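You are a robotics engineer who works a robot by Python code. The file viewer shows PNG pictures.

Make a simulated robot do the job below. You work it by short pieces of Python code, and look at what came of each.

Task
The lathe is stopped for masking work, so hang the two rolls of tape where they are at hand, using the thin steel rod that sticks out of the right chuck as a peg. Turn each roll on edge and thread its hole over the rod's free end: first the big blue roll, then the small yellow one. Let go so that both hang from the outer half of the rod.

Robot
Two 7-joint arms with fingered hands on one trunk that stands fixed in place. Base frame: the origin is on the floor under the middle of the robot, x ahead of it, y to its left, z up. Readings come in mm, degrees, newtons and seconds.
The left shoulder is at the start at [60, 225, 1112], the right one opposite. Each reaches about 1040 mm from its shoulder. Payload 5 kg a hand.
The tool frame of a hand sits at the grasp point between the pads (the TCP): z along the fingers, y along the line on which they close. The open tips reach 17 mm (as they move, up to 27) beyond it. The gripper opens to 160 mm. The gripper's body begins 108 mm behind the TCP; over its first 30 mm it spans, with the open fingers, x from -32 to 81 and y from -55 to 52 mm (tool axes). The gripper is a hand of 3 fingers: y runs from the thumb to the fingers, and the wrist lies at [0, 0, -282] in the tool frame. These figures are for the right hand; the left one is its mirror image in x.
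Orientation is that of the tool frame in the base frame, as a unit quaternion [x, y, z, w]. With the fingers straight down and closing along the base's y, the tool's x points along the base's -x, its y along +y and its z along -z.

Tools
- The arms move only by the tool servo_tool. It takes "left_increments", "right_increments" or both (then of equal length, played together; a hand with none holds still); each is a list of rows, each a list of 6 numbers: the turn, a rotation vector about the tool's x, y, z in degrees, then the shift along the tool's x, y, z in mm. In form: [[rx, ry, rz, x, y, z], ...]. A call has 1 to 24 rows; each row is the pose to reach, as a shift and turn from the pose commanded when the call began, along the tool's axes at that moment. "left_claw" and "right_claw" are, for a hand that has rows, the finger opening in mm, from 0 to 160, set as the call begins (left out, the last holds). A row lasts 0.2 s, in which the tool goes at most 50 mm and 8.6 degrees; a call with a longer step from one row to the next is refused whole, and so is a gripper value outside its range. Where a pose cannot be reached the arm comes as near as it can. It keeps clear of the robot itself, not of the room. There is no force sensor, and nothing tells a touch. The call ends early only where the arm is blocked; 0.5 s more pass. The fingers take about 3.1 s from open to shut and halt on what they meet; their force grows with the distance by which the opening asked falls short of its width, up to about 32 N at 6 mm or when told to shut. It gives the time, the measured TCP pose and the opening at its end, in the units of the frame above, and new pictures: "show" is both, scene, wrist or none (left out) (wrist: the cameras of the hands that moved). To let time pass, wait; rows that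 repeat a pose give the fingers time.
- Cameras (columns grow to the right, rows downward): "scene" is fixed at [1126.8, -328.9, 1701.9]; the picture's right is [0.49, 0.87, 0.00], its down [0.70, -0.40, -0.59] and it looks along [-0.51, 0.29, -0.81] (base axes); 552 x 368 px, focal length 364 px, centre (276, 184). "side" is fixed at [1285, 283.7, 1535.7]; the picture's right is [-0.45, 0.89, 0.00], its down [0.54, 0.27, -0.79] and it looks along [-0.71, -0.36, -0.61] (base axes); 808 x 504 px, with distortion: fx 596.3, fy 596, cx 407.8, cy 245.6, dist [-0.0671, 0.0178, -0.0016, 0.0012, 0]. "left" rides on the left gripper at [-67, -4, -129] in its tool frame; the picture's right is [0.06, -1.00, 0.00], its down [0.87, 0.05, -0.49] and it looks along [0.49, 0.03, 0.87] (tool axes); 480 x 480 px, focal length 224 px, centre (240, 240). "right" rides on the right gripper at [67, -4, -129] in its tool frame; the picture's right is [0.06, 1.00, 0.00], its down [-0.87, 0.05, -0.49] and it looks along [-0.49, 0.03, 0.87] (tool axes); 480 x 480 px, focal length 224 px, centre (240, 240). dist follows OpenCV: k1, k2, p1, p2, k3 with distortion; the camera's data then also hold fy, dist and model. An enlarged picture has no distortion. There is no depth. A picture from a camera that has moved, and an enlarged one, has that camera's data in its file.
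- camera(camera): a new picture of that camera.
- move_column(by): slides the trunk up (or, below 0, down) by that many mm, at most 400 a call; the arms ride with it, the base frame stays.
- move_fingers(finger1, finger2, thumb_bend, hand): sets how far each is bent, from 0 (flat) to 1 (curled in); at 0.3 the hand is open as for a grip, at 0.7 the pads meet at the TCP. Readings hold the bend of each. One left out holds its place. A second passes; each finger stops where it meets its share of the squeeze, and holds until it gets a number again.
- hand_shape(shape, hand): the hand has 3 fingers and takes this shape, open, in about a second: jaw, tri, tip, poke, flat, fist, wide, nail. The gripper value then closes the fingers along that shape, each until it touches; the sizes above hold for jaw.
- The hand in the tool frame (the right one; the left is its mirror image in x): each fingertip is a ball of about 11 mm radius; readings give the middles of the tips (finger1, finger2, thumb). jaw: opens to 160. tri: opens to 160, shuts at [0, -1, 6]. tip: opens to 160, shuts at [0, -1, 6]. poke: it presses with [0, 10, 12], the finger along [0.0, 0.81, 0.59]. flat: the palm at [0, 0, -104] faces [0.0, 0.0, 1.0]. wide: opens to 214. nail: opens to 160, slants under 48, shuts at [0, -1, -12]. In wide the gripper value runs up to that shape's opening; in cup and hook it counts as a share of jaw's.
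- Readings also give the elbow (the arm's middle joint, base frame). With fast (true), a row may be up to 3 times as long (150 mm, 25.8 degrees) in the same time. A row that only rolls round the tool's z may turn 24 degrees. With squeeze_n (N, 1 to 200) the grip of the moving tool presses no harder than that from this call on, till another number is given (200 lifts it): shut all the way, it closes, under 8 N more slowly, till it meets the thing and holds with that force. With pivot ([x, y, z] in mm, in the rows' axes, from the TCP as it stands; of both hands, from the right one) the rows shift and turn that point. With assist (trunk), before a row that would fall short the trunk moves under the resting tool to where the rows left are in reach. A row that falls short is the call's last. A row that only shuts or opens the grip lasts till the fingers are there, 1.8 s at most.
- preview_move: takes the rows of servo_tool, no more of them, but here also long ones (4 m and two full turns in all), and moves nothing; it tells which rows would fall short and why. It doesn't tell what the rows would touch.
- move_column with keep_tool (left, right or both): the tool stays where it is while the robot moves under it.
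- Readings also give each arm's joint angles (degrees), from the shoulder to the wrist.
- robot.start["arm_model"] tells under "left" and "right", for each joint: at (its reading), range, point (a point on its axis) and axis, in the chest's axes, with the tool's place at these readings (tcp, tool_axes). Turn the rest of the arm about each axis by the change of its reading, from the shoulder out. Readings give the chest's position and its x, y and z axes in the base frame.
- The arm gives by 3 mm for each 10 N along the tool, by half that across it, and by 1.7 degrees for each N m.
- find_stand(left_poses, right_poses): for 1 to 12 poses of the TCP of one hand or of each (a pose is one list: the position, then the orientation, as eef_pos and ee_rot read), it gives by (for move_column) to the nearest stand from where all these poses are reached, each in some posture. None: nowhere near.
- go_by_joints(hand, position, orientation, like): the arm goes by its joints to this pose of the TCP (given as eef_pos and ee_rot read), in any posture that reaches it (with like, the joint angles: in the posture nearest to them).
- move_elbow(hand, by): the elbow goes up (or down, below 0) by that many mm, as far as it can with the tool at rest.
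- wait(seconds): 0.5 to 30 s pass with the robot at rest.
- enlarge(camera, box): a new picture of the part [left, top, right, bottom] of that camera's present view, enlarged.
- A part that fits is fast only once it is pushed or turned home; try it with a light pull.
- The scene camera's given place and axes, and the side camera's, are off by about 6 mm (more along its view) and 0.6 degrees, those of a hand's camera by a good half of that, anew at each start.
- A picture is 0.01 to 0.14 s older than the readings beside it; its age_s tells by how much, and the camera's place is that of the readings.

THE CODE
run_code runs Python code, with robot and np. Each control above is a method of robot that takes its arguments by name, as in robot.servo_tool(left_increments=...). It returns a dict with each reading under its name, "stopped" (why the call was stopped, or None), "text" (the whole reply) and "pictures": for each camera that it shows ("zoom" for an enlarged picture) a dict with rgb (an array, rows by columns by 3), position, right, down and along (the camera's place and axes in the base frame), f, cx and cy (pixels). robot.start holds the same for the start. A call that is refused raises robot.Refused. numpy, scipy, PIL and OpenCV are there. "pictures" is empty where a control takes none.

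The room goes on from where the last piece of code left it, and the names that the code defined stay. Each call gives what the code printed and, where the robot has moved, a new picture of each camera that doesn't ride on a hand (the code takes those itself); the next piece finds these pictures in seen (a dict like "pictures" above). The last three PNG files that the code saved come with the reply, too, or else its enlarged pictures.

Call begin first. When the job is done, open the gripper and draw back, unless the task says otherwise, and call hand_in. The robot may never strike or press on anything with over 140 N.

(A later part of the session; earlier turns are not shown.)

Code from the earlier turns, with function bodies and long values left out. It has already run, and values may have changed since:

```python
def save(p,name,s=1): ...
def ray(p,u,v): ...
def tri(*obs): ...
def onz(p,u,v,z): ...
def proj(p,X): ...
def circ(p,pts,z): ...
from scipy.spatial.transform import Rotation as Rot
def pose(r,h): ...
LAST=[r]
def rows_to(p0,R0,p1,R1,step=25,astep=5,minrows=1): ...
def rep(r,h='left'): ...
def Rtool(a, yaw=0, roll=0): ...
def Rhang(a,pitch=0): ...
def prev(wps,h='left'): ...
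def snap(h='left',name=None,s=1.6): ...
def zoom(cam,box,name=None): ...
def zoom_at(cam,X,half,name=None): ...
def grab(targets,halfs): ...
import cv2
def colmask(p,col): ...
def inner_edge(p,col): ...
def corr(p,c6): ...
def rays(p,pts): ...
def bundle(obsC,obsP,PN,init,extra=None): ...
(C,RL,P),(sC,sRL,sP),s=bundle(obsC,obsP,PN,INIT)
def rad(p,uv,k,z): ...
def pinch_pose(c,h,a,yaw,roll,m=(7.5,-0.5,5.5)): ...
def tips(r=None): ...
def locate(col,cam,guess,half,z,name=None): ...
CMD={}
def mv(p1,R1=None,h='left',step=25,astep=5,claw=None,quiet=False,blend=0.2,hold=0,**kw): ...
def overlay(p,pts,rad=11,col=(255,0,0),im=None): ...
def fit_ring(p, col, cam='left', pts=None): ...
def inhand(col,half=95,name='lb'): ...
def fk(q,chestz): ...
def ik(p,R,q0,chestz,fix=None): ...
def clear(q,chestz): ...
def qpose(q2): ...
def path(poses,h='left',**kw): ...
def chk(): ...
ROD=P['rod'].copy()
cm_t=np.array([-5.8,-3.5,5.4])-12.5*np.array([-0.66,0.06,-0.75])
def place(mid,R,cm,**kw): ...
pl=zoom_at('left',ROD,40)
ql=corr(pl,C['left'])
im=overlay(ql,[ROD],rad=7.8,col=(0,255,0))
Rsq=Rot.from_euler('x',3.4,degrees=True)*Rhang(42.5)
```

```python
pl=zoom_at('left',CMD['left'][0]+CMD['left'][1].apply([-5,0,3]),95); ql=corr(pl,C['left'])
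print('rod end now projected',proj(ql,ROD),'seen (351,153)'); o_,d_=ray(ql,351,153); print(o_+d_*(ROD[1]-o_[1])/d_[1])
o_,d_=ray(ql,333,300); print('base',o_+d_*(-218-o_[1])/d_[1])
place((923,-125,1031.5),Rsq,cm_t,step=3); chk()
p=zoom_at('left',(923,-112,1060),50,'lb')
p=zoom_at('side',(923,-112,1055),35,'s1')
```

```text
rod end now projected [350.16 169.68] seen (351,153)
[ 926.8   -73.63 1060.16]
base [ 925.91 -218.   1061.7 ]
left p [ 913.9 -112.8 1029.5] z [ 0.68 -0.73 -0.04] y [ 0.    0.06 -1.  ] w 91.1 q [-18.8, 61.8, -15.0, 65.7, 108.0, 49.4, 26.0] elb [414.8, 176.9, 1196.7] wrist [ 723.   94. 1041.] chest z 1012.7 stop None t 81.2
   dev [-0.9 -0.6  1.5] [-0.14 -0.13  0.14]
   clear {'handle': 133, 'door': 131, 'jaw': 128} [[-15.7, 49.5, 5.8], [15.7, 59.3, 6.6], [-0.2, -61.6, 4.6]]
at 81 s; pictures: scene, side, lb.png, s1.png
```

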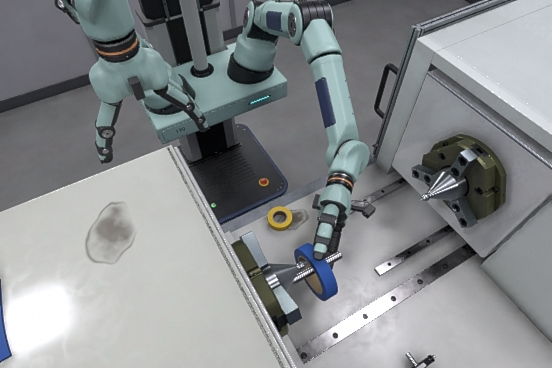

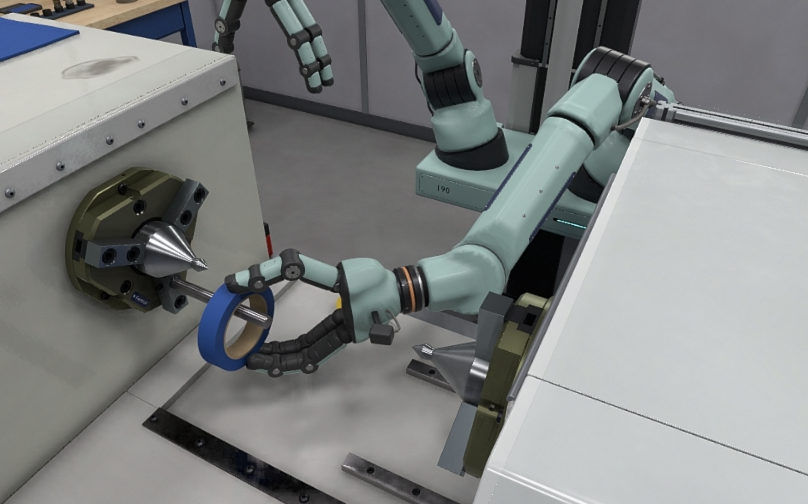

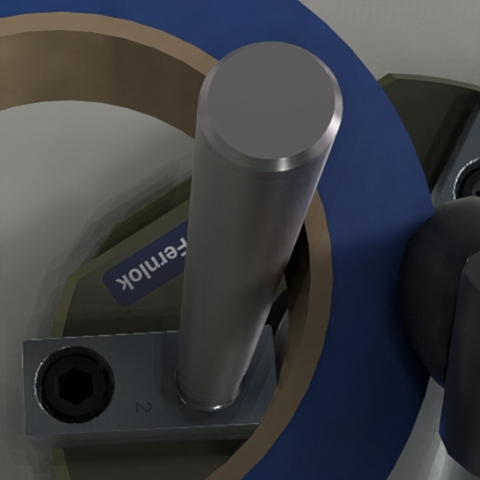

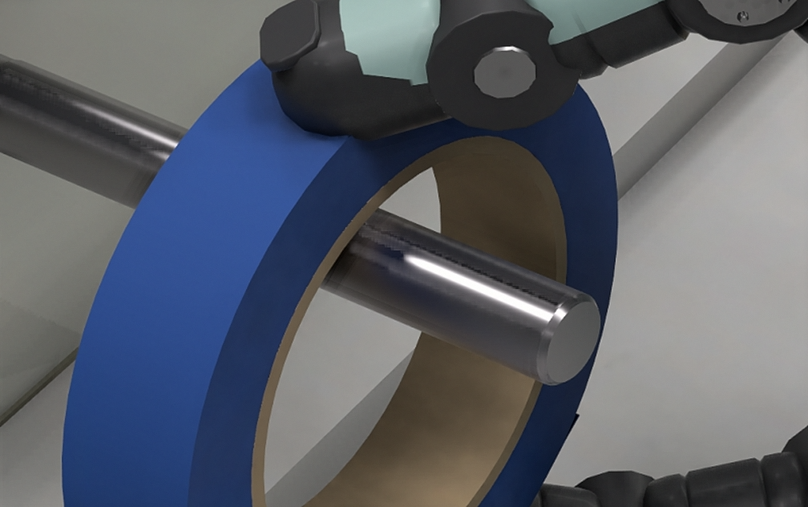

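```python
place((925.5,-125,1030.5),Rsq,cm_t,step=3,blend=0)
r=mv(CMD['left'][0],claw=112,hold=3,blend=0,quiet=True); print(r['left_fingertips'])
r=mv(CMD['left'][0],claw=138,hold=4,blend=0); chk()
p=zoom_at('side',(923,-120,1040),75,'s1')
V=snap()
```

```text
left p [ 916.7 -112.6 1026.7] z [ 0.68 -0.73 -0.04] y [ 0.    0.06 -1.  ] w 91.1 q [-18.7, 62.2, -15.0, 65.0, 107.8, 49.3, 26.3] elb [418.3, 174.1, 1196.6] wrist [ 726.   95. 1038.] chest z 1012.7 stop None t 81.8
   dev [-0.6 -0.4 -0.3] [-0.14 -0.13  0.14]
   dev [-0.5 -0.5 -0.5] [-0.14 -0.13  0.14]
[[-14.7, 66.0, 6.9], [15.1, 67.7, 5.6], [0.1, -67.9, 5.1]]
left p [ 916.8 -112.7 1026.5] z [ 0.68 -0.73 -0.04] y [ 0.    0.06 -1.  ] w 139.0 q [-18.6, 62.3, -15.0, 64.9, 107.8, 49.3, 26.3] elb [418.3, 174.1, 1196.6] wrist [ 726.   94. 1038.] chest z 1012.7 stop None t 85.5
   dev [-0.5 -0.5 -0.5] [-0.14 -0.13  0.14]
   clear {'handle': 132, 'door': 131, 'jaw': 126} [[-14.9, 79.5, 7.2], [14.8, 80.5, 7.3], [0.1, -80.7, 5.5]]
at 86 s; pictures: scene, side, s1.png, left.png
```

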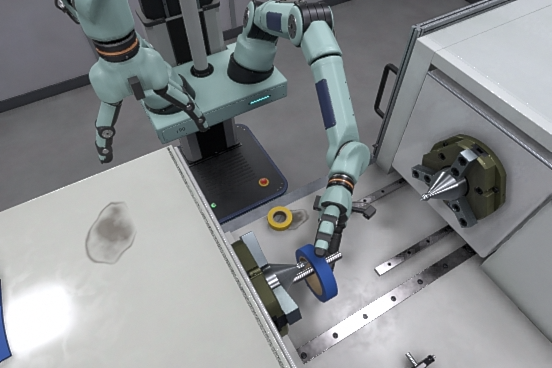

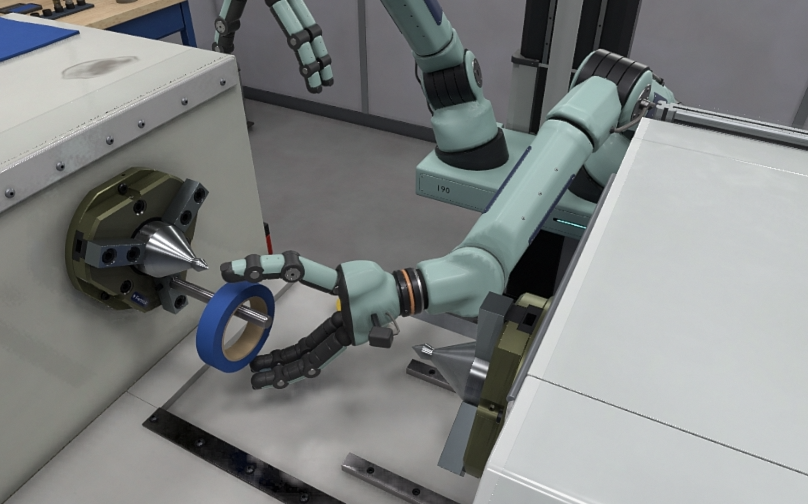

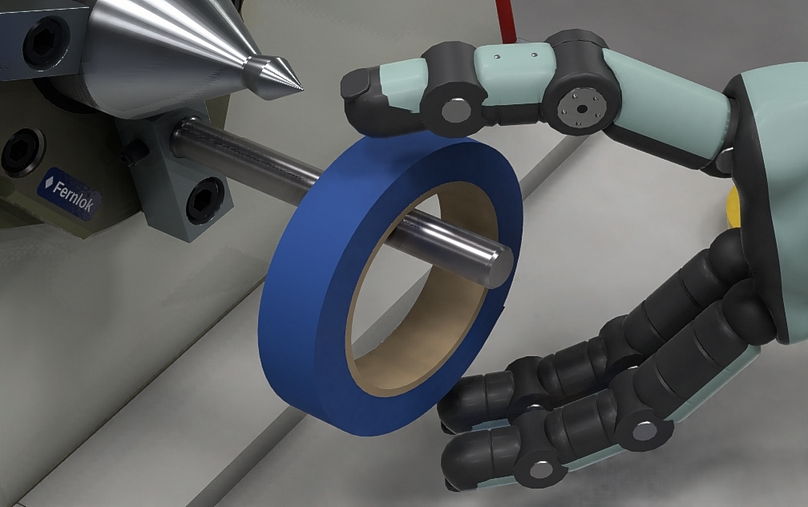

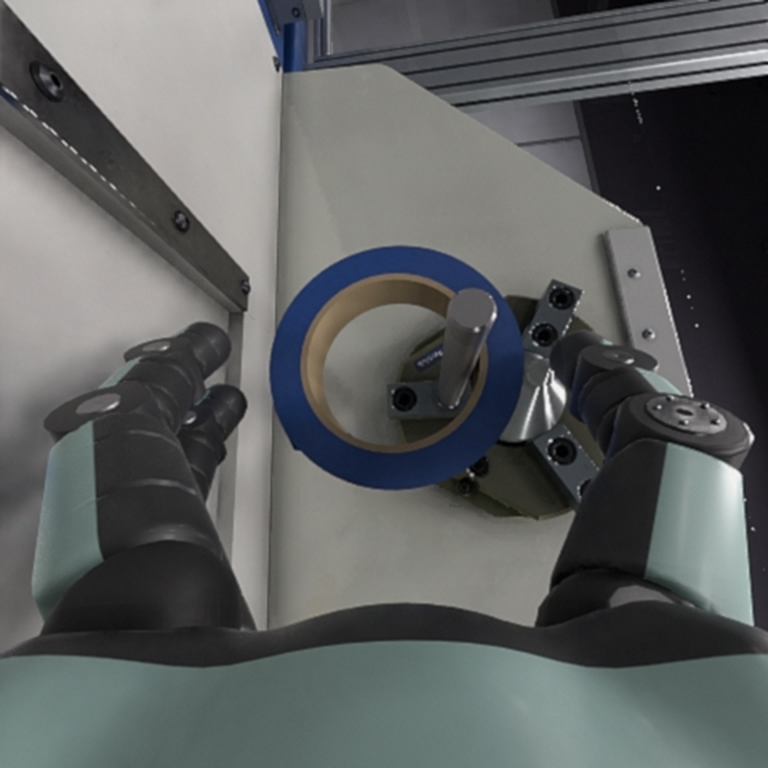

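```python
mv((880,-72,1028),step=12); chk()
mv((800,-70,1035),Rhang(45),step=20); chk()
def hung(col,guess,half=70,name=None):
    p=zoom_at('left',guess,half,name)
    for c,n,e in fit_ring(p,col): print(col,'near face',c,'n',n,round(e,2))
hung('blue',(924,-112,1030),85,'lb')
p=zoom_at('right',(924,-130,1050),50,'rb')
p=zoom_at('scene',(923,-125,1050),45,'s2')
```

```text
left p [ 878.7  -70.3 1027.4] z [ 0.68 -0.73 -0.04] y [ 0.    0.06 -1.  ] w 139.0 q [-17.1, 55.0, -14.8, 78.3, 108.3, 55.1, 17.7] elb [400.7, 202.5, 1234.7] wrist [ 688.  137. 1039.] chest z 1012.7 stop None t 87.0
   dev [-1.3  1.7 -0.6] [-0.14 -0.13  0.14]
   clear {'handle': 103, 'door': 102, 'jaw': 127} [[-14.9, 79.5, 7.2], [14.8, 80.5, 7.3], [0.1, -80.7, 5.5]]
left p [ 800.  -70. 1035.] z [ 0.7  -0.71 -0.01] y [-0.    0.01 -1.  ] w 139.0 q [-20.8, 46.2, -14.8, 99.2, 118.7, 62.9, 1.6] elb [359.4, 215.7, 1282.0] wrist [ 601.  130. 1037.] chest z 1012.7 stop None t 88.5
   dev [-0.  0.  0.] [ 0.41  0.08 -0.18]
   clear {'handle': 129, 'door': 135, 'jaw': 190} [[-14.9, 79.5, 7.2], [14.8, 80.5, 7.3], [0.1, -80.7, 5.5]]
Traceback (most recent call last):
  File "code31", line 6, in <module>
    hung('blue',(924,-112,1030),85,'lb')
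    ~~~~^^^^^^^^^^^^^^^^^^^^^^^^^^^^^^^^
  File "code31", line 5, in hung
    for c,n,e in fit_ring(p,col): print(col,'near face',c,'n',n,round(e,2))
                 ~~~~~~~~^^^^^^^
  File "code19", line 7, in fit_ring
    q=corr(p,C[cam]); pts=inner_edge(p,col) if pts is None else pts; o,d=rays(q,pts); Rr=RL[col][3]
                          ~~~~~~~~~~^^^^^^^
  File "code10", line 11, in inner_edge
    best=max([c for c,hh in zip(cs,h[0]) if hh[3]>=0],key=cv2.contourArea)
ValueError: max() iterable argument is empty
at 89 s; pictures: scene, side, lb.png
```

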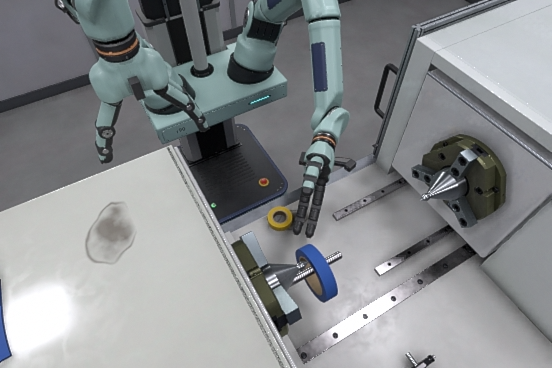

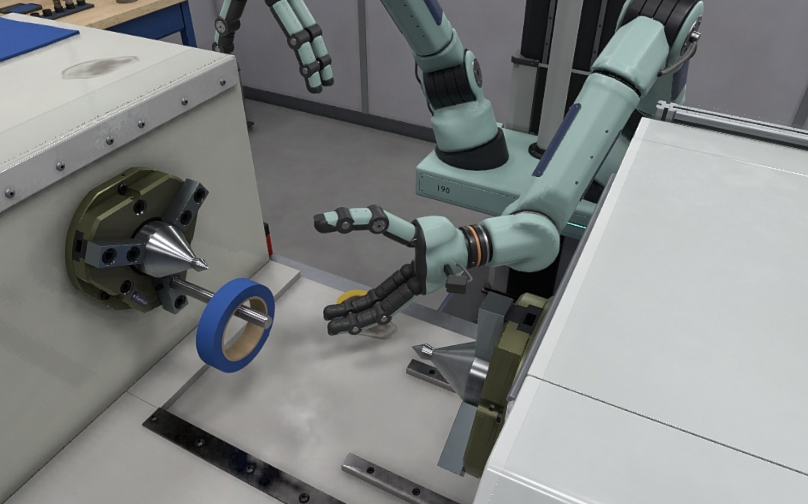

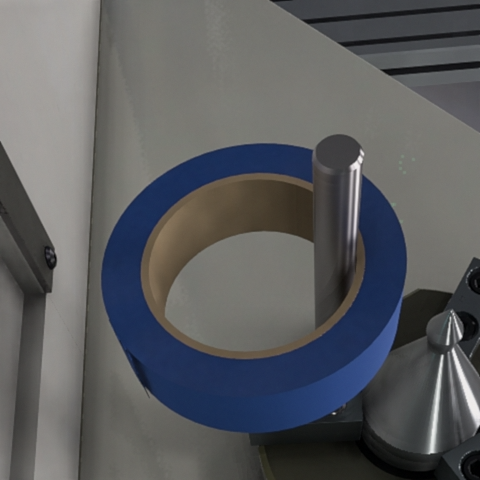

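```python
def edge_partial(p,col,c,excl=None,n=48):
    # walk out from the hole's middle to the first tape-coloured pixel
    m=colmask(p,col); m=cv2.morphologyEx(m,cv2.MORPH_OPEN,np.ones((3,3),np.uint8)); pts=[]
    for t in np.linspace(0,2*np.pi,n,endpoint=False):
        for rr in np.arange(5,400,0.25):
            u,v=c[0]+rr*np.cos(t),c[1]+rr*np.sin(t)
            if not(0<=u<m.shape[1] and 0<=v<m.shape[0]): break
            if m[int(v),int(u)]: pts.append((u,v)); break
    pts=np.array(pts)
    best=None; rng=np.random.default_rng(0)
    def conic(Q): 
        x,y=((Q-c)/100).T; return np.c_[x*x,x*y,y*y,x,y]
    for i in range(300):
        k=rng.choice(len(pts),6,replace=False); s=np.linalg.lstsq(conic(pts[k]),np.ones(6),rcond=None)[0]
        inl=np.abs(conic(pts)@s-1)<0.02
        if best is None or inl.sum()>best.sum(): best=inl
    return pts[best]
p=zoom_at('left',(924,-112,1030),85); e=edge_partial(p,'blue',np.array([250.,270])); print(len(e))
for o in fit_ring(p,'blue',pts=e): print(o)
qz=corr(p,C['left']); o_,d_=ray(qz,339,152); print('rod end',o_+d_*(ROD[1]-o_[1])/d_[1])
pS=zoom_at('side',(923,-120,1040),70,'s1'); uv=proj(corr(pS,C['side']),(923,-112,1030)); e=edge_partial(pS,'blue',uv+[5,20]); print(len(e))
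for o in fit_ring(pS,'blue',cam='side',pts=e): print(o)
def Rmid(a,t): return Rot.from_euler('x',-t,degrees=True)*Rtool(a)
def sim(wps,q0,cz,n=6):
    q=np.array(q0,float); p0,R0=CMD['left']
    for p1,R1 in wps:
        for i in range(1,n+1):
            p=p0+(np.array(p1)-p0)*i/n; R=R0*Rot.from_rotvec((R0.inv()*R1).as_rotvec()*i/n)
            q,e=ik(p,R,q,cz)
        print(np.array(p1),q.round(),'elb',fk(q,cz)[2][3].round(),round(e,1),clear(q,cz)); p0,R0=np.array(p1,float),R1
WP=[((760,-120,1035),Rhang(28)),((750,-130,1020),Rmid(18,55)),((750,-110,1000),Rmid(18,25)),((740,-90,980),Rtool(25)),((720,-89,950),Rtool(42,0,6))]
sim(WP,LAST[0]['left_joint angles'],1012.7)
```

```text
44
(array([ 923.06, -112.09, 1030.03]), array([ 0.01,  1.  , -0.01]), np.float64(0.14153864225927718))
(array([ 918.14, -116.33, 1030.51]), array([-0.99,  0.12,  0.09]), np.float64(0.13468500991437055))
rod end [ 925.87  -73.63 1060.21]
45
(array([ 922.4 , -114.78, 1030.07]), array([ 0.51, -0.42,  0.75]), np.float64(0.1568112026452421))
(array([ 921.81, -113.03, 1029.18]), array([ 0.01,  1.  , -0.02]), np.float64(0.15819482853655906))
[ 760 -120 1035] [-18.  49. -12.  93.  96.  69.  12.] elb [ 373.  218. 1267.] 0.0 {'handle': 120, 'door': 124, 'jaw': 192}
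[ 750 -130 1020] [-35.  48. -31.  77.  56.  59.  53.] elb [ 336.  152. 1298.] 0.0 {'handle': 167, 'door': 155, 'jaw': 178}
[ 750 -110 1000] [-48.  57. -50.  64.  27.  68.  74.] elb [ 315.   66. 1282.] 0.0 {'handle': 267, 'door': 242, 'jaw': 244}
[740 -90 980] [-60.  66. -63.  64.  13.  66.  83.] elb [ 275.  -12. 1259.] 0.0 {'handle': 352, 'door': 337, 'jaw': 294}
[720 -89 950] [-75.  69. -67.  88.  23.  32.  92.] elb [ 193.  -66. 1259.] 0.0 {'handle': 359, 'door': 345, 'jaw': 326}
at 89 s; pictures: s1.png
```

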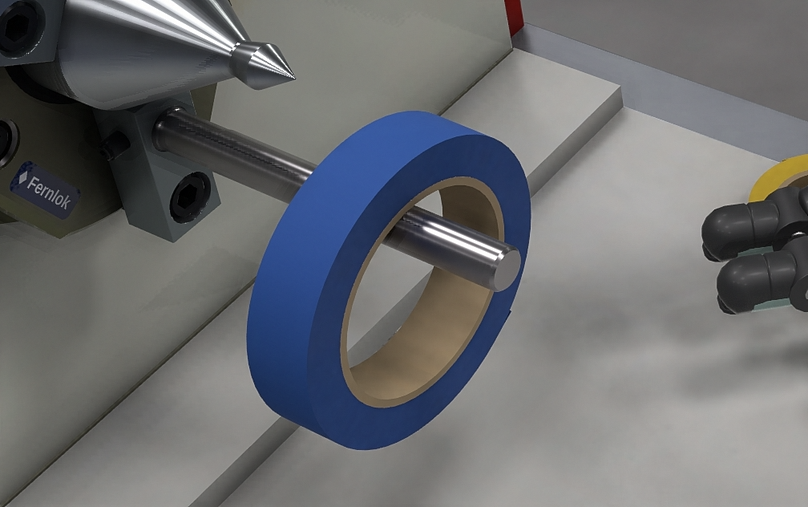

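```python
mv(*WP[0],claw=88,step=20); chk()
mv(*WP[1],step=20,astep=6); chk()
mv(*WP[2],step=20,astep=6); chk()
mv((735,-89,975),Rtool(28,-6,4),step=20,astep=6); chk()
a=locate('yel','left',(718,-89,915),60,914.7,'ly'); print(a[:3])
V=snap()
```

```text
left p [ 760.6 -119.6 1034.4] z [ 0.47 -0.88 -0.01] y [ 0.    0.01 -1.  ] w 87.1 q [-17.6, 48.5, -11.4, 93.1, 95.5, 68.0, 12.9] elb [371.0, 222.4, 1264.9] wrist [ 629.  130. 1036.] chest z 1012.7 stop None t 90.4
   dev [ 0.6  0.4 -0.6] [ 0.33 -0.   -0.09]
   clear {'handle': 119, 'door': 124, 'jaw': 191} [[-14.9, 53.9, 8.2], [15.0, 53.7, 6.0], [0.5, -55.8, 3.8]]
left p [ 750.7 -129.4 1020.6] z [ 0.31 -0.78 -0.55] y [ 0.    0.57 -0.82] w 87.0 q [-32.9, 47.2, -27.6, 77.5, 53.8, 56.3, 54.7] elb [338.2, 160.9, 1296.8] wrist [ 663.   90. 1174.] chest z 1013.0 stop None t 92.3
   dev [0.7 0.6 0.6] [ 0.02 -0.24  0.1 ]
   clear {'handle': 165, 'door': 154, 'jaw': 178} [[-14.9, 53.9, 8.2], [15.0, 53.7, 6.0], [0.5, -55.8, 3.8]]
left p [ 750.1 -110.4  998.9] z [ 0.3  -0.4  -0.86] y [ 0.    0.91 -0.42] w 87.0 q [-46.6, 55.7, -45.6, 63.5, 23.3, 66.2, 76.2] elb [320.8, 77.2, 1284.5] wrist [ 664.    3. 1242.] chest z 1013.0 stop None t 94.5
   dev [ 0.1 -0.4 -1.1] [ 0.    0.18 -0.14]
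   clear {'handle': 265, 'door': 241, 'jaw': 244} [[-14.9, 53.9, 8.2], [15.0, 53.7, 6.0], [0.5, -55.8, 3.8]]
left p [734.7 -89.3 976.3] z [ 0.47  0.01 -0.88] y [0.1  0.99 0.07] w 87.0 q [-62.7, 63.2, -59.8, 70.6, 10.3, 57.2, 81.1] elb [259.8, -11.5, 1273.3] wrist [ 601.  -93. 1225.] chest z 1013.7 stop None t 96.2
   dev [-0.3 -0.3  1.3] [0.09 0.02 0.04]
   clear {'handle': 353, 'door': 337, 'jaw': 299} [[-14.9, 53.9, 8.2], [15.0, 53.7, 6.0], [0.5, -55.8, 3.8]]
(array([719., -89.]), np.float64(40.3), np.float64(0.1))
at 96 s; pictures: scene, side, ly.png, left.png
```

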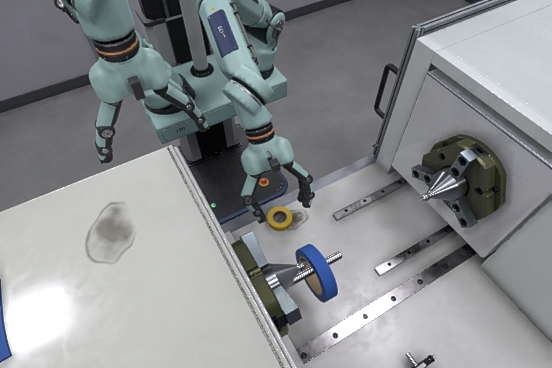

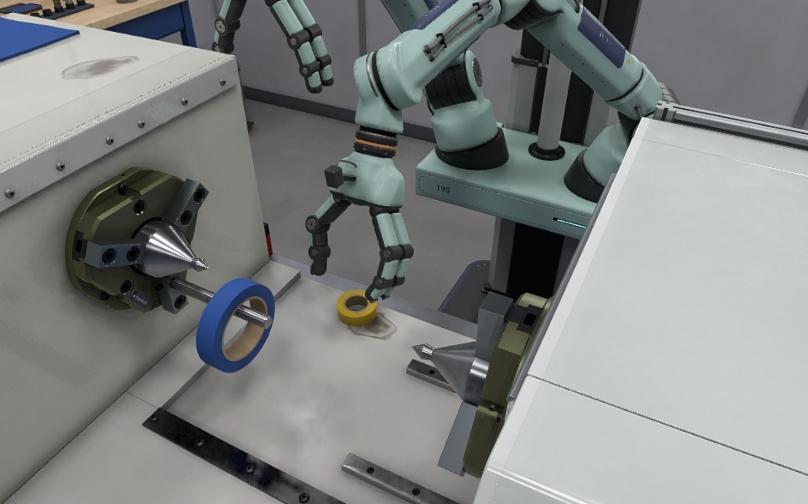

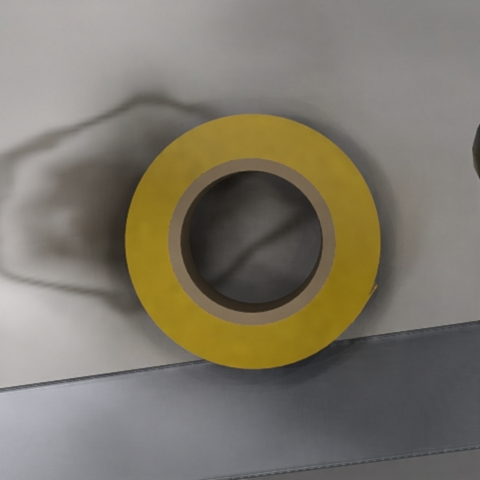

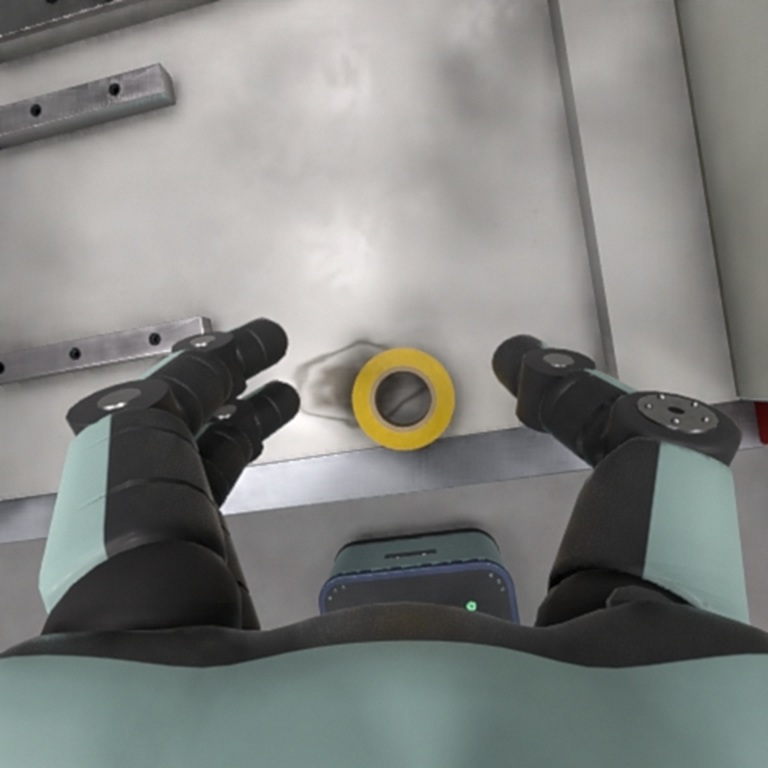

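```python
pg,Rg=pinch_pose((718.8,-89),10.8,45,-12,7.5,m=(7.5,-0.5,5.5))
print(pg,[ (pg+Rg.apply(t)).round(1) for t in [(-15,37,6),(15,37,6),(0,-38,5),(0,-52,5)]])
mv(pg+[0,0,30],Rg,step=15,claw=82,blend=0.35); print(tips())
a=locate('yel','left',(718,-89,915),65,914.7); print(a[:3])
mv(pg+[0,0,5],Rg,step=10,blend=0.25); print(tips())
a=locate('yel','left',(718,-89,915),75,914.7); print(a[:3])
V=snap()
p=zoom_at('side',(718,-89,915),40); im=overlay(corr(p,C['side']),tips(),rad=10,col=(0,255,0)); save(im,'stips.png',1.3)
```

```text
[720.04 -89.98 915.58] [array([742. , -58. , 926.7]), array([721.8, -50.9, 905.7]), array([ 715.8, -127.1,  907.1]), array([ 712.9, -140.7,  905.3])]
left p [719.5 -89.4 944.9] z [ 0.71 -0.06 -0.7 ] y [0.21 0.97 0.13] w 81.8 q [-70.8, 58.6, -56.0, 96.4, 22.9, 14.4, 83.8] elb [209.1, -15.4, 1303.0] wrist [ 519.  -73. 1143.] chest z 1013.7 stop None t 97.4
   dev [-0.5  0.6 -0.7] [-0.09  0.02 -0.13]
[[ 745.3  -43.9  957.3]
 [ 723.8  -37.2  937. ]
 [ 712.1 -141.   935.4]]
(array([718.3, -90. ]), np.float64(40.4), np.float64(0.1))
left p [718.7 -91.5 922.4] z [ 0.71 -0.06 -0.7 ] y [0.21 0.97 0.13] w 81.8 q [-69.6, 59.9, -54.0, 97.5, 24.6, 11.0, 84.4] elb [214.9, -19.5, 1294.7] wrist [ 518.  -75. 1120.] chest z 1013.7 stop None t 98.6
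   dev [-1.3 -1.5  1.8] [-0.15 -0.09 -0.03]
[[ 744.4  -45.9  934.8]
 [ 722.9  -39.3  914.4]
 [ 711.4 -143.1  912.9]]
(array([718.1, -90. ]), np.float64(40.2), np.float64(0.1))
at 99 s; pictures: scene, side, left.png, stips.png
```

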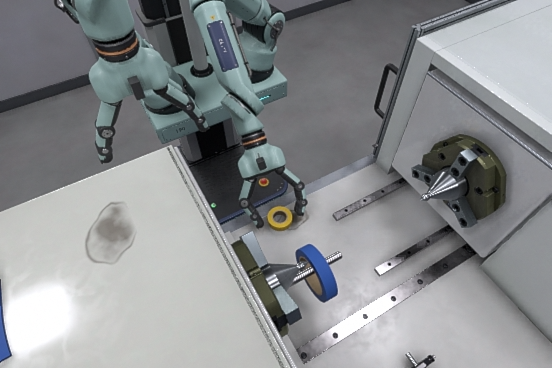

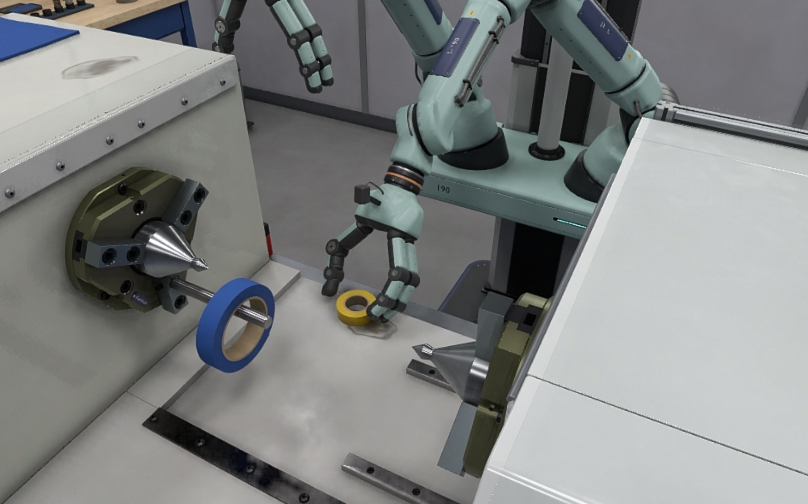

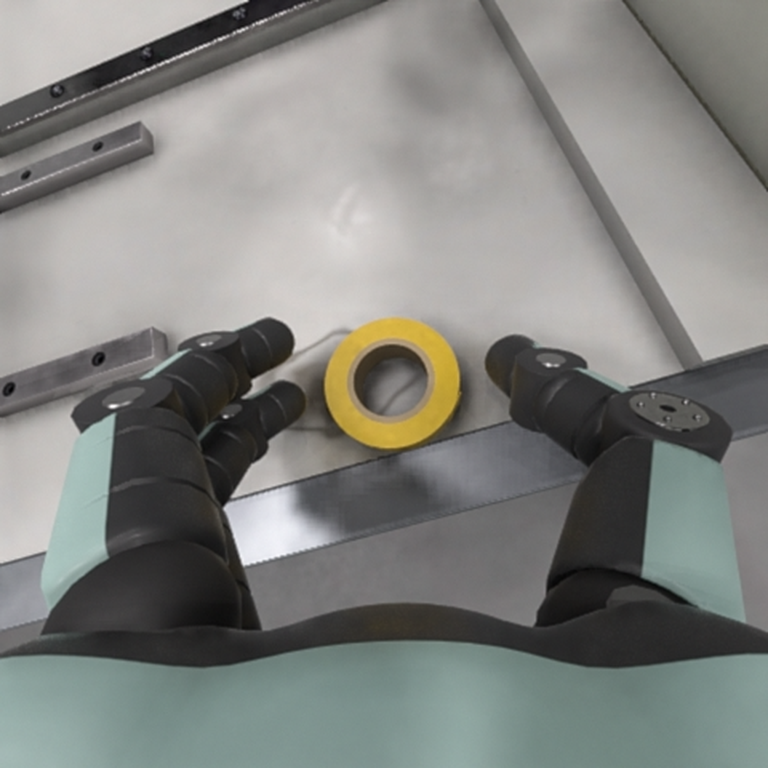

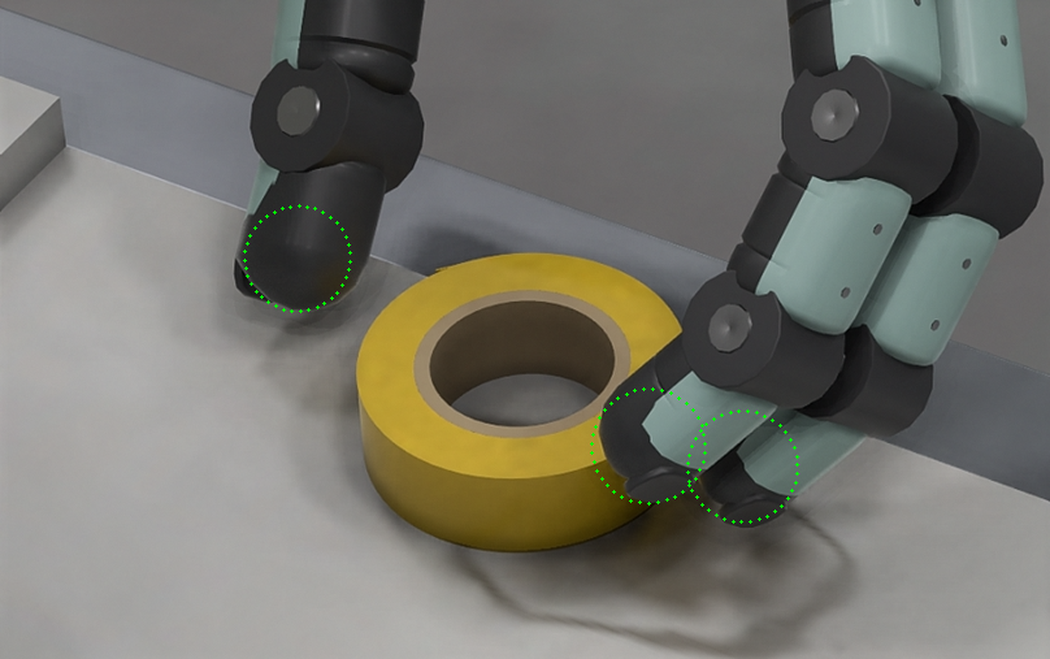

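```python
pg,Rg=pinch_pose((718.8,-89.6),10.8,45,-12,7.5,m=(7.5,-0.5,5.5))
t0=np.array(LAST[0]['left_fingertips'])
for dz in (2,0.5,-1,-2.5,-4):
    r=mv(pg+[0,0,dz],Rg,blend=0,quiet=True)
    t=tips(); print(dz,'tip z',t[:,2],'tool',r['left_fingertips'],r['left_joint angles'])
    if np.abs(np.array(r['left_fingertips'])-t0).max()>0.2 or (pose(r,'left')[0]-CMD['left'][0])[2]>2.8: break
DZ=dz
p=zoom_at('side',(718,-89,915),40,'stips')
p=zoom_at('left',(718,-89,910),90,'ly')
```

```text
dev [-0.8  0.3 -0.4] [-0.02  0.15  0.03]
2 tip z [929.6 909.3 907.6] tool [[-15.2, 51.1, 6.9], [15.1, 50.5, 5.5], [-0.6, -52.8, 4.5]] [-69.2, 60.2, -53.6, 97.6, 24.8, 10.5, 84.5]
   dev [-0.7 -0.   0.9] [-0.3   0.05 -0.22]
0.5 tip z [929.2 908.9 907.6] tool [[-15.2, 51.1, 6.9], [15.1, 50.5, 5.5], [-0.6, -52.8, 4.5]] [-69.2, 60.1, -53.5, 97.6, 24.8, 10.4, 84.5]
   dev [-1.2 -1.1  1.7] [-0.46 -0.05 -0.16]
-1 tip z [928.4 908.  907.1] tool [[-15.2, 51.1, 6.9], [15.1, 50.5, 5.5], [-0.6, -52.8, 4.5]] [-68.9, 59.9, -53.1, 97.7, 25.0, 9.9, 84.5]
   dev [-1.1 -1.3  2.8] [-0.78 -0.01 -0.3 ]
-2.5 tip z [927.8 907.3 907. ] tool [[-15.2, 51.1, 6.9], [15.1, 50.5, 5.5], [-0.6, -52.8, 4.5]] [-68.7, 59.7, -52.8, 97.8, 25.1, 9.5, 84.5]
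at 101 s; pictures: scene, side, stips.png, ly.png
```

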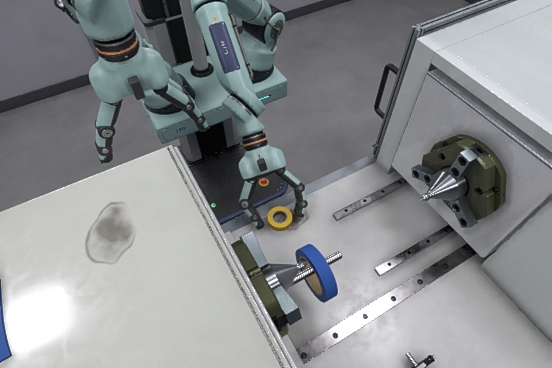

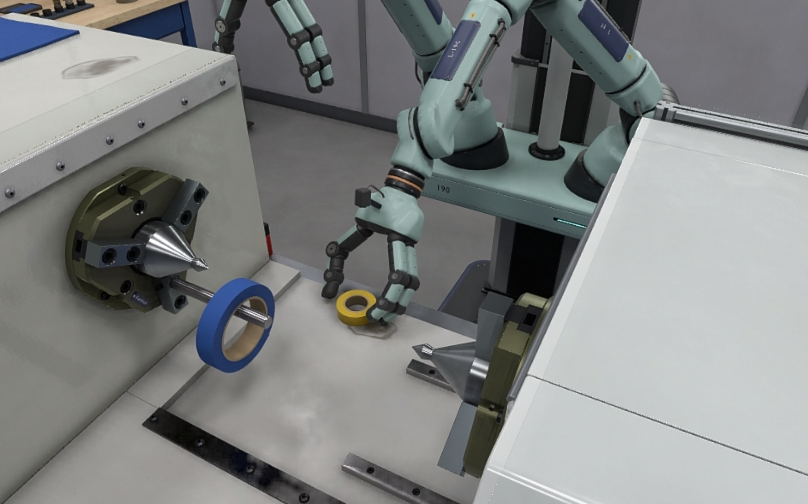

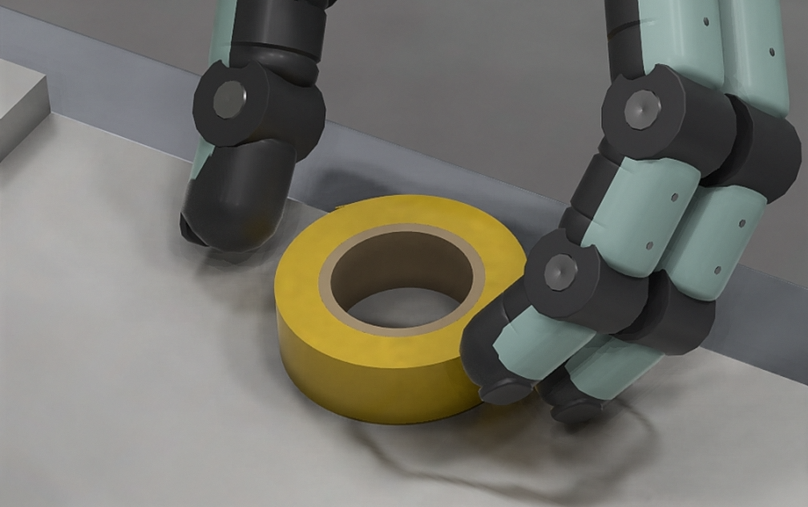

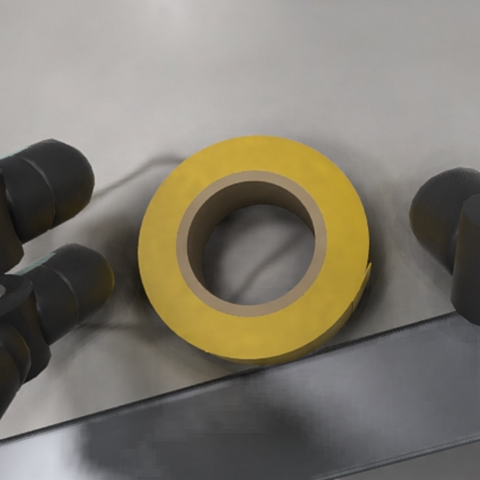

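```python
Rg=Rtool(45,-12,6.3)
pg=np.array([719.2,-89.6,0])-Rg.apply([7.5,-0.5,5.2]); pg[2]=908.0-Rg.apply([0,-43,4.5])[2]
print(pg,[ (pg+Rg.apply(t)).round(1) for t in [(-15,37,6),(15,37,6),(0,-38,4.5),(0,-52,4.5)]])
mv(pg+[0,0,2],Rg,blend=0,quiet=True)
mv(pg+[0,0,2],Rg,claw=66,hold=2,blend=0.1,quiet=True); print(tips())
mv(pg,Rg,blend=0,quiet=True); print(tips())
r=mv(pg,Rg,claw=44,hold=5,blend=0,squeeze_n=18); print(r['left_fingertips'],r['left_bend']); print(tips())
p=zoom_at('side',(718,-89,915),40,'stips')
p=zoom_at('left',(718,-89,910),90,'ly')
```

```text
[720.69 -90.42 915.88] [array([742.7, -58.2, 926.3]), array([722.4, -51.5, 905.2]), array([ 716. , -127.7,  908.5]), array([ 713.1, -141.3,  907. ])]
   dev [ 0.1 -0.2 -0.3] [ 0.07 -0.09 -0.05]
   dev [ 0.2  0.  -0.1] [ 0.07 -0.09 -0.05]
[[ 744.7  -52.2  928.8]
 [ 724.1  -46.2  907.3]
 [ 714.5 -135.2  909.2]]
   dev [-0.6  0.2 -0.3] [ 0.07 -0.09 -0.05]
[[ 743.9  -52.   926.6]
 [ 723.3  -46.   905.1]
 [ 713.7 -135.   907. ]]
left p [720.  -90.3 915.7] z [ 0.71 -0.07 -0.7 ] y [0.21 0.97 0.11] w 48.0 q [-68.4, 59.6, -52.7, 97.5, 25.2, 10.0, 84.4] elb [221.9, -17.0, 1296.0] wrist [ 520.  -71. 1114.] chest z 1012.9 stop None t 105.2
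   dev [-0.7  0.1 -0.2] [ 0.17 -0.1  -0.01]
[[-14.8, 21.5, 2.8], [15.0, 42.1, 6.2], [0.9, -33.6, 5.0]] [0.66, 0.54, 0.58]
[[ 736.4  -72.9  926.6]
 [ 723.   -46.4  905.6]
 [ 716.  -123.1  907.8]]
at 105 s; pictures: scene, side, stips.png, ly.png
```

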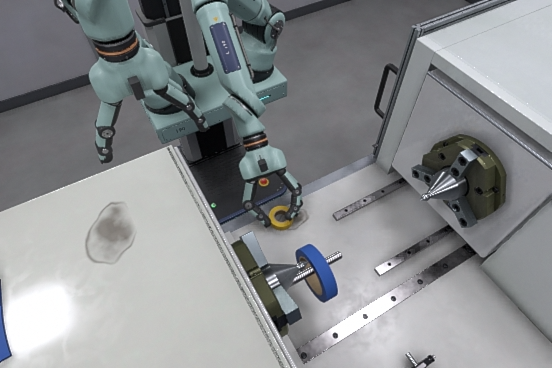

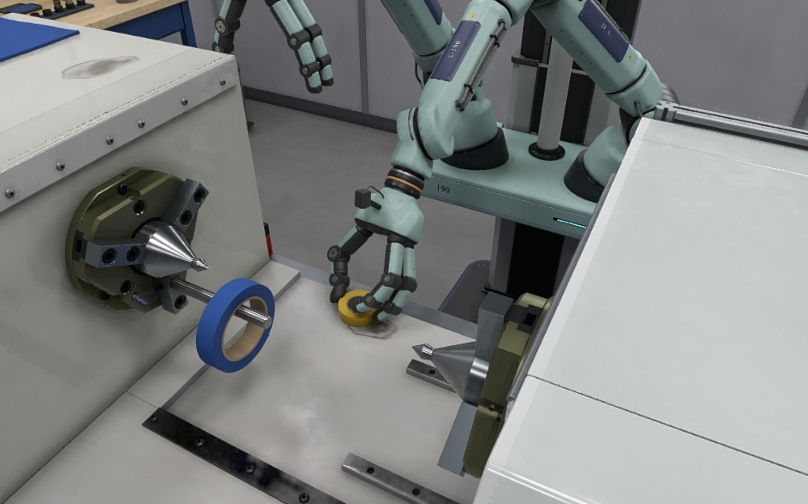

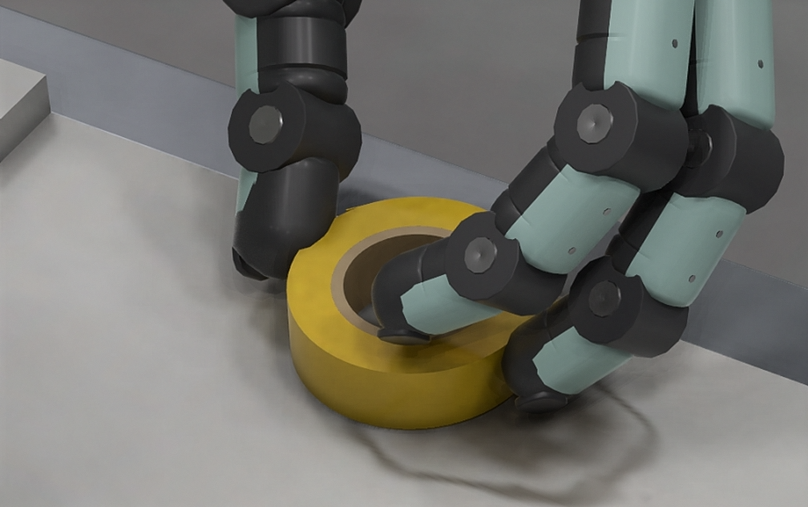

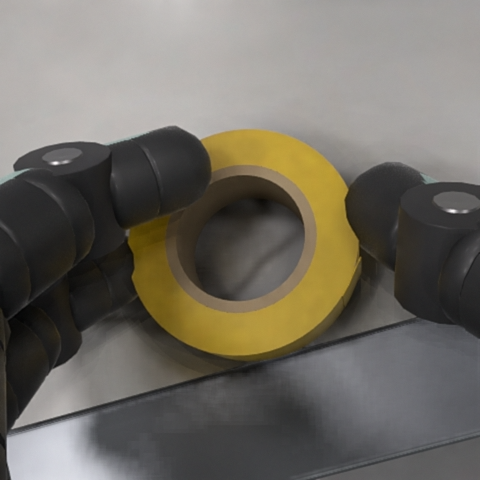

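```python
r=robot.move_fingers(finger1=0.52,finger2=0.62,thumb_bend=0.64,hand='left'); LAST[0]=r; rep(r); print(r['left_fingertips'],r['left_bend'])
o=inhand('yel',90,'ly0')
r=mv(CMD['left'][0]+[0,0,15],step=5,blend=0.1); print(r['left_fingertips'],r['left_bend'])
o=inhand('yel',90,'ly')
p=zoom_at('side',(718,-89,925),40,'stips')
```

```text
left p [720.  -91.4 917.2] z [ 0.71 -0.07 -0.7 ] y [0.21 0.97 0.11] w 64.8 q [-68.5, 59.5, -52.7, 97.6, 25.2, 10.0, 84.4] elb [221.9, -15.7, 1295.8] wrist [ 520.  -71. 1115.] chest z 1013.0 stop None t 106.2
[[-14.5, 45.5, 7.0], [15.4, 42.9, 8.1], [-0.4, -34.3, 8.2]] [0.53, 0.53, 0.63]
  tool c [3.09 5.42 2.02] n [-0.71  0.09 -0.7 ] | base c [720.48 -85.58 914.21] n [ 0.   -0.02  1.  ] rms 0.077
  tool c [4.4  4.7  1.38] n [-0.18 -0.2  -0.96] | base c [718.99 -85.94 913.66] n [-0.6  -0.16  0.78] rms 0.078
left p [721.5 -90.9 929.7] z [ 0.71 -0.07 -0.7 ] y [0.21 0.97 0.11] w 66.7 q [-69.2, 59.0, -53.9, 96.8, 24.5, 12.1, 83.9] elb [218.6, -11.2, 1298.4] wrist [ 522.  -71. 1128.] chest z 1012.9 stop None t 107.2
   dev [ 0.8 -0.5 -1.2] [ 0.07 -0.09 -0.05]
[[-14.8, 47.2, 5.8], [15.4, 42.9, 8.1], [-0.2, -33.8, 8.5]] [0.52, 0.53, 0.63]
  tool c [1.82 4.27 1.67] n [-0.71  0.11 -0.7 ] | base c [722.34 -86.46 927.72] n [ 0.   -0.01  1.  ] rms 0.077
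  tool c [3.11 3.51 1.08] n [-0.18 -0.21 -0.96] | base c [720.89 -86.86 927.14] n [-0.6  -0.17  0.78] rms 0.076
at 107 s; pictures: scene, side, ly0.png, ly.png, stips.png
```

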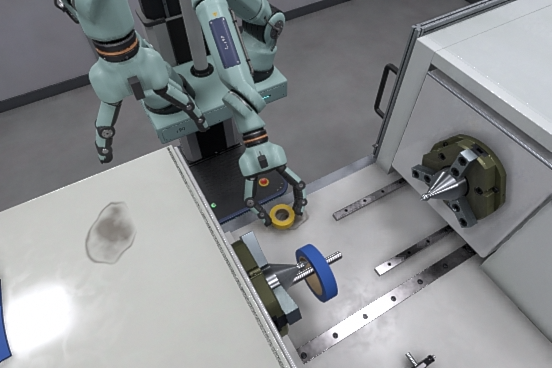

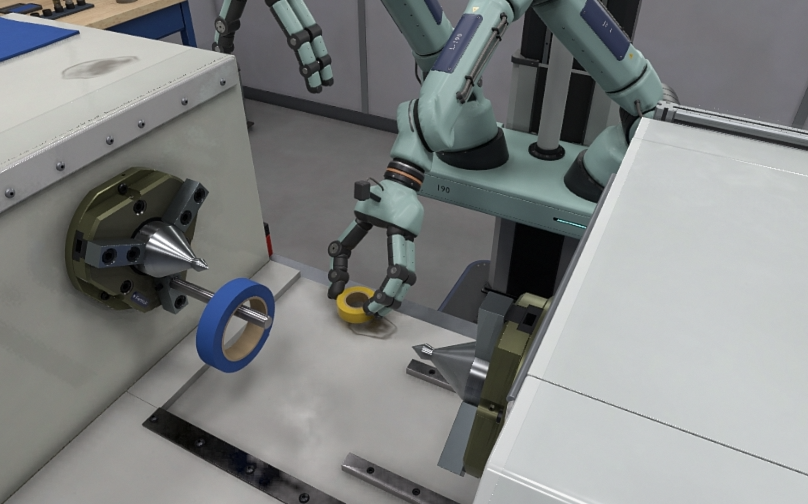

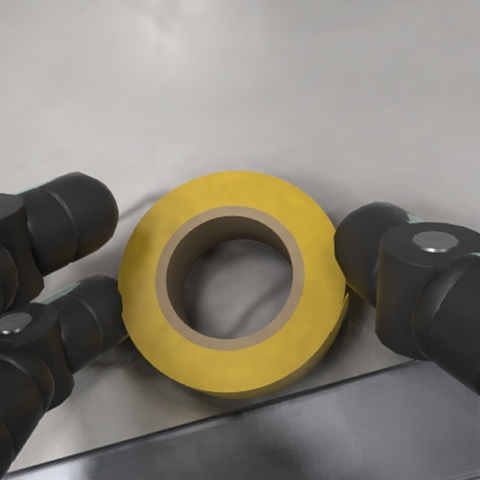

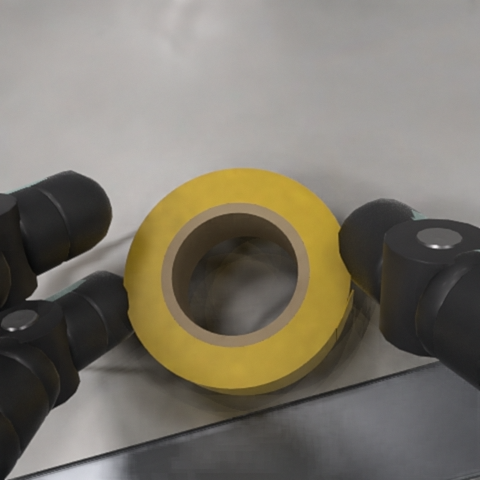

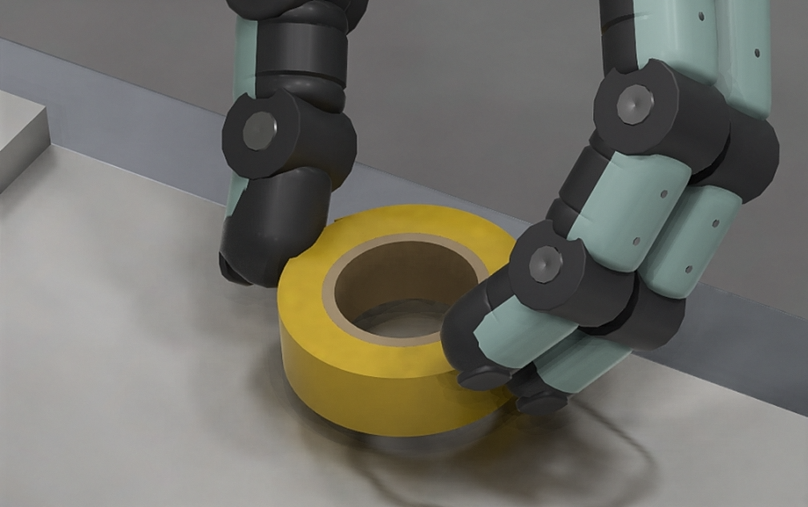

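```python
mv((745,-89,965),Rtool(28,-6,4),step=12,astep=3); chk()
mv((760,-105,995),Rmid(18,25),step=15,astep=4); chk()
o=inhand('yel',90,None)
mv((760,-125,1020),Rmid(18,55),step=15,astep=4); chk()
mv((765,-120,1040),Rhang(28),step=15,astep=4); chk()
o=inhand('yel',90,'ly')
```

```text
left p [744.6 -89.9 964.5] z [ 0.47  0.01 -0.88] y [0.1  0.99 0.07] w 66.7 q [-61.0, 64.5, -59.2, 68.9, 11.0, 57.0, 80.9] elb [270.4, -13.3, 1264.4] wrist [ 611.  -93. 1213.] chest z 1012.9 stop None t 109.1
   dev [-0.4 -0.9 -0.5] [-0.02  0.03  0.02]
   clear {'handle': 354, 'door': 337, 'jaw': 296} [[-14.8, 47.2, 5.8], [15.4, 42.9, 8.1], [-0.2, -33.8, 8.5]]
left p [ 759.8 -104.6  993.7] z [ 0.3  -0.4  -0.86] y [ 0.    0.91 -0.42] w 66.6 q [-45.3, 56.9, -45.9, 61.5, 23.8, 67.1, 75.4] elb [327.2, 76.8, 1278.1] wrist [ 674.    7. 1238.] chest z 1012.6 stop None t 111.3
   dev [-0.2  0.4 -1.3] [ 0.33  0.19 -0.09]
   clear {'handle': 260, 'door': 236, 'jaw': 235} [[-14.8, 47.2, 5.8], [15.4, 42.9, 8.1], [-0.2, -33.8, 8.5]]
  tool c [3.74 3.43 3.14] n [-0.7   0.1  -0.71] | base c [ 757.2  -103.2   988.52] n [0.45 0.46 0.76] rms 0.072
  tool c [5.   2.7  2.56] n [-0.19 -0.2  -0.96] | base c [ 755.82 -103.8   988.97] n [-0.11  0.23  0.97] rms 0.073
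left p [ 760.2 -126.1 1018.9] z [ 0.31 -0.78 -0.55] y [-0.    0.57 -0.82] w 66.6 q [-31.2, 48.1, -26.5, 75.3, 52.2, 56.9, 55.6] elb [344.9, 164.9, 1293.3] wrist [ 672.   93. 1173.] chest z 1012.6 stop None t 113.4
   dev [ 0.2 -1.1 -1.1] [-0.   -0.09  0.14]
   clear {'handle': 159, 'door': 148, 'jaw': 167} [[-14.8, 47.2, 5.8], [15.4, 42.9, 8.1], [0.1, -34.2, 7.6]]
left p [ 766.6 -119.9 1039.1] z [ 0.47 -0.88  0.01] y [ 0.   -0.01 -1.  ] w 66.7 q [-15.6, 48.5, -8.6, 92.0, 95.1, 66.1, 13.5] elb [374.7, 228.0, 1263.1] wrist [ 634.  129. 1037.] chest z 1010.6 stop None t 115.8
   dev [ 1.6  0.1 -0.9] [-0.29 -0.16  0.07]
   clear {'handle': 115, 'door': 121, 'jaw': 187} [[-14.8, 47.2, 5.8], [15.4, 42.9, 8.1], [0.1, -34.2, 7.6]]
  tool c [6.17 1.56 4.68] n [-0.7   0.09 -0.71] | base c [ 763.36 -126.94 1037.57] n [ 0.28  0.95 -0.1 ] rms 0.063
  tool c [7.38 0.85 4.07] n [-0.19 -0.2  -0.96] | base c [ 762.   -126.97 1038.28] n [-0.28  0.94  0.2 ] rms 0.065
at 116 s; pictures: scene, side, ly.png
```

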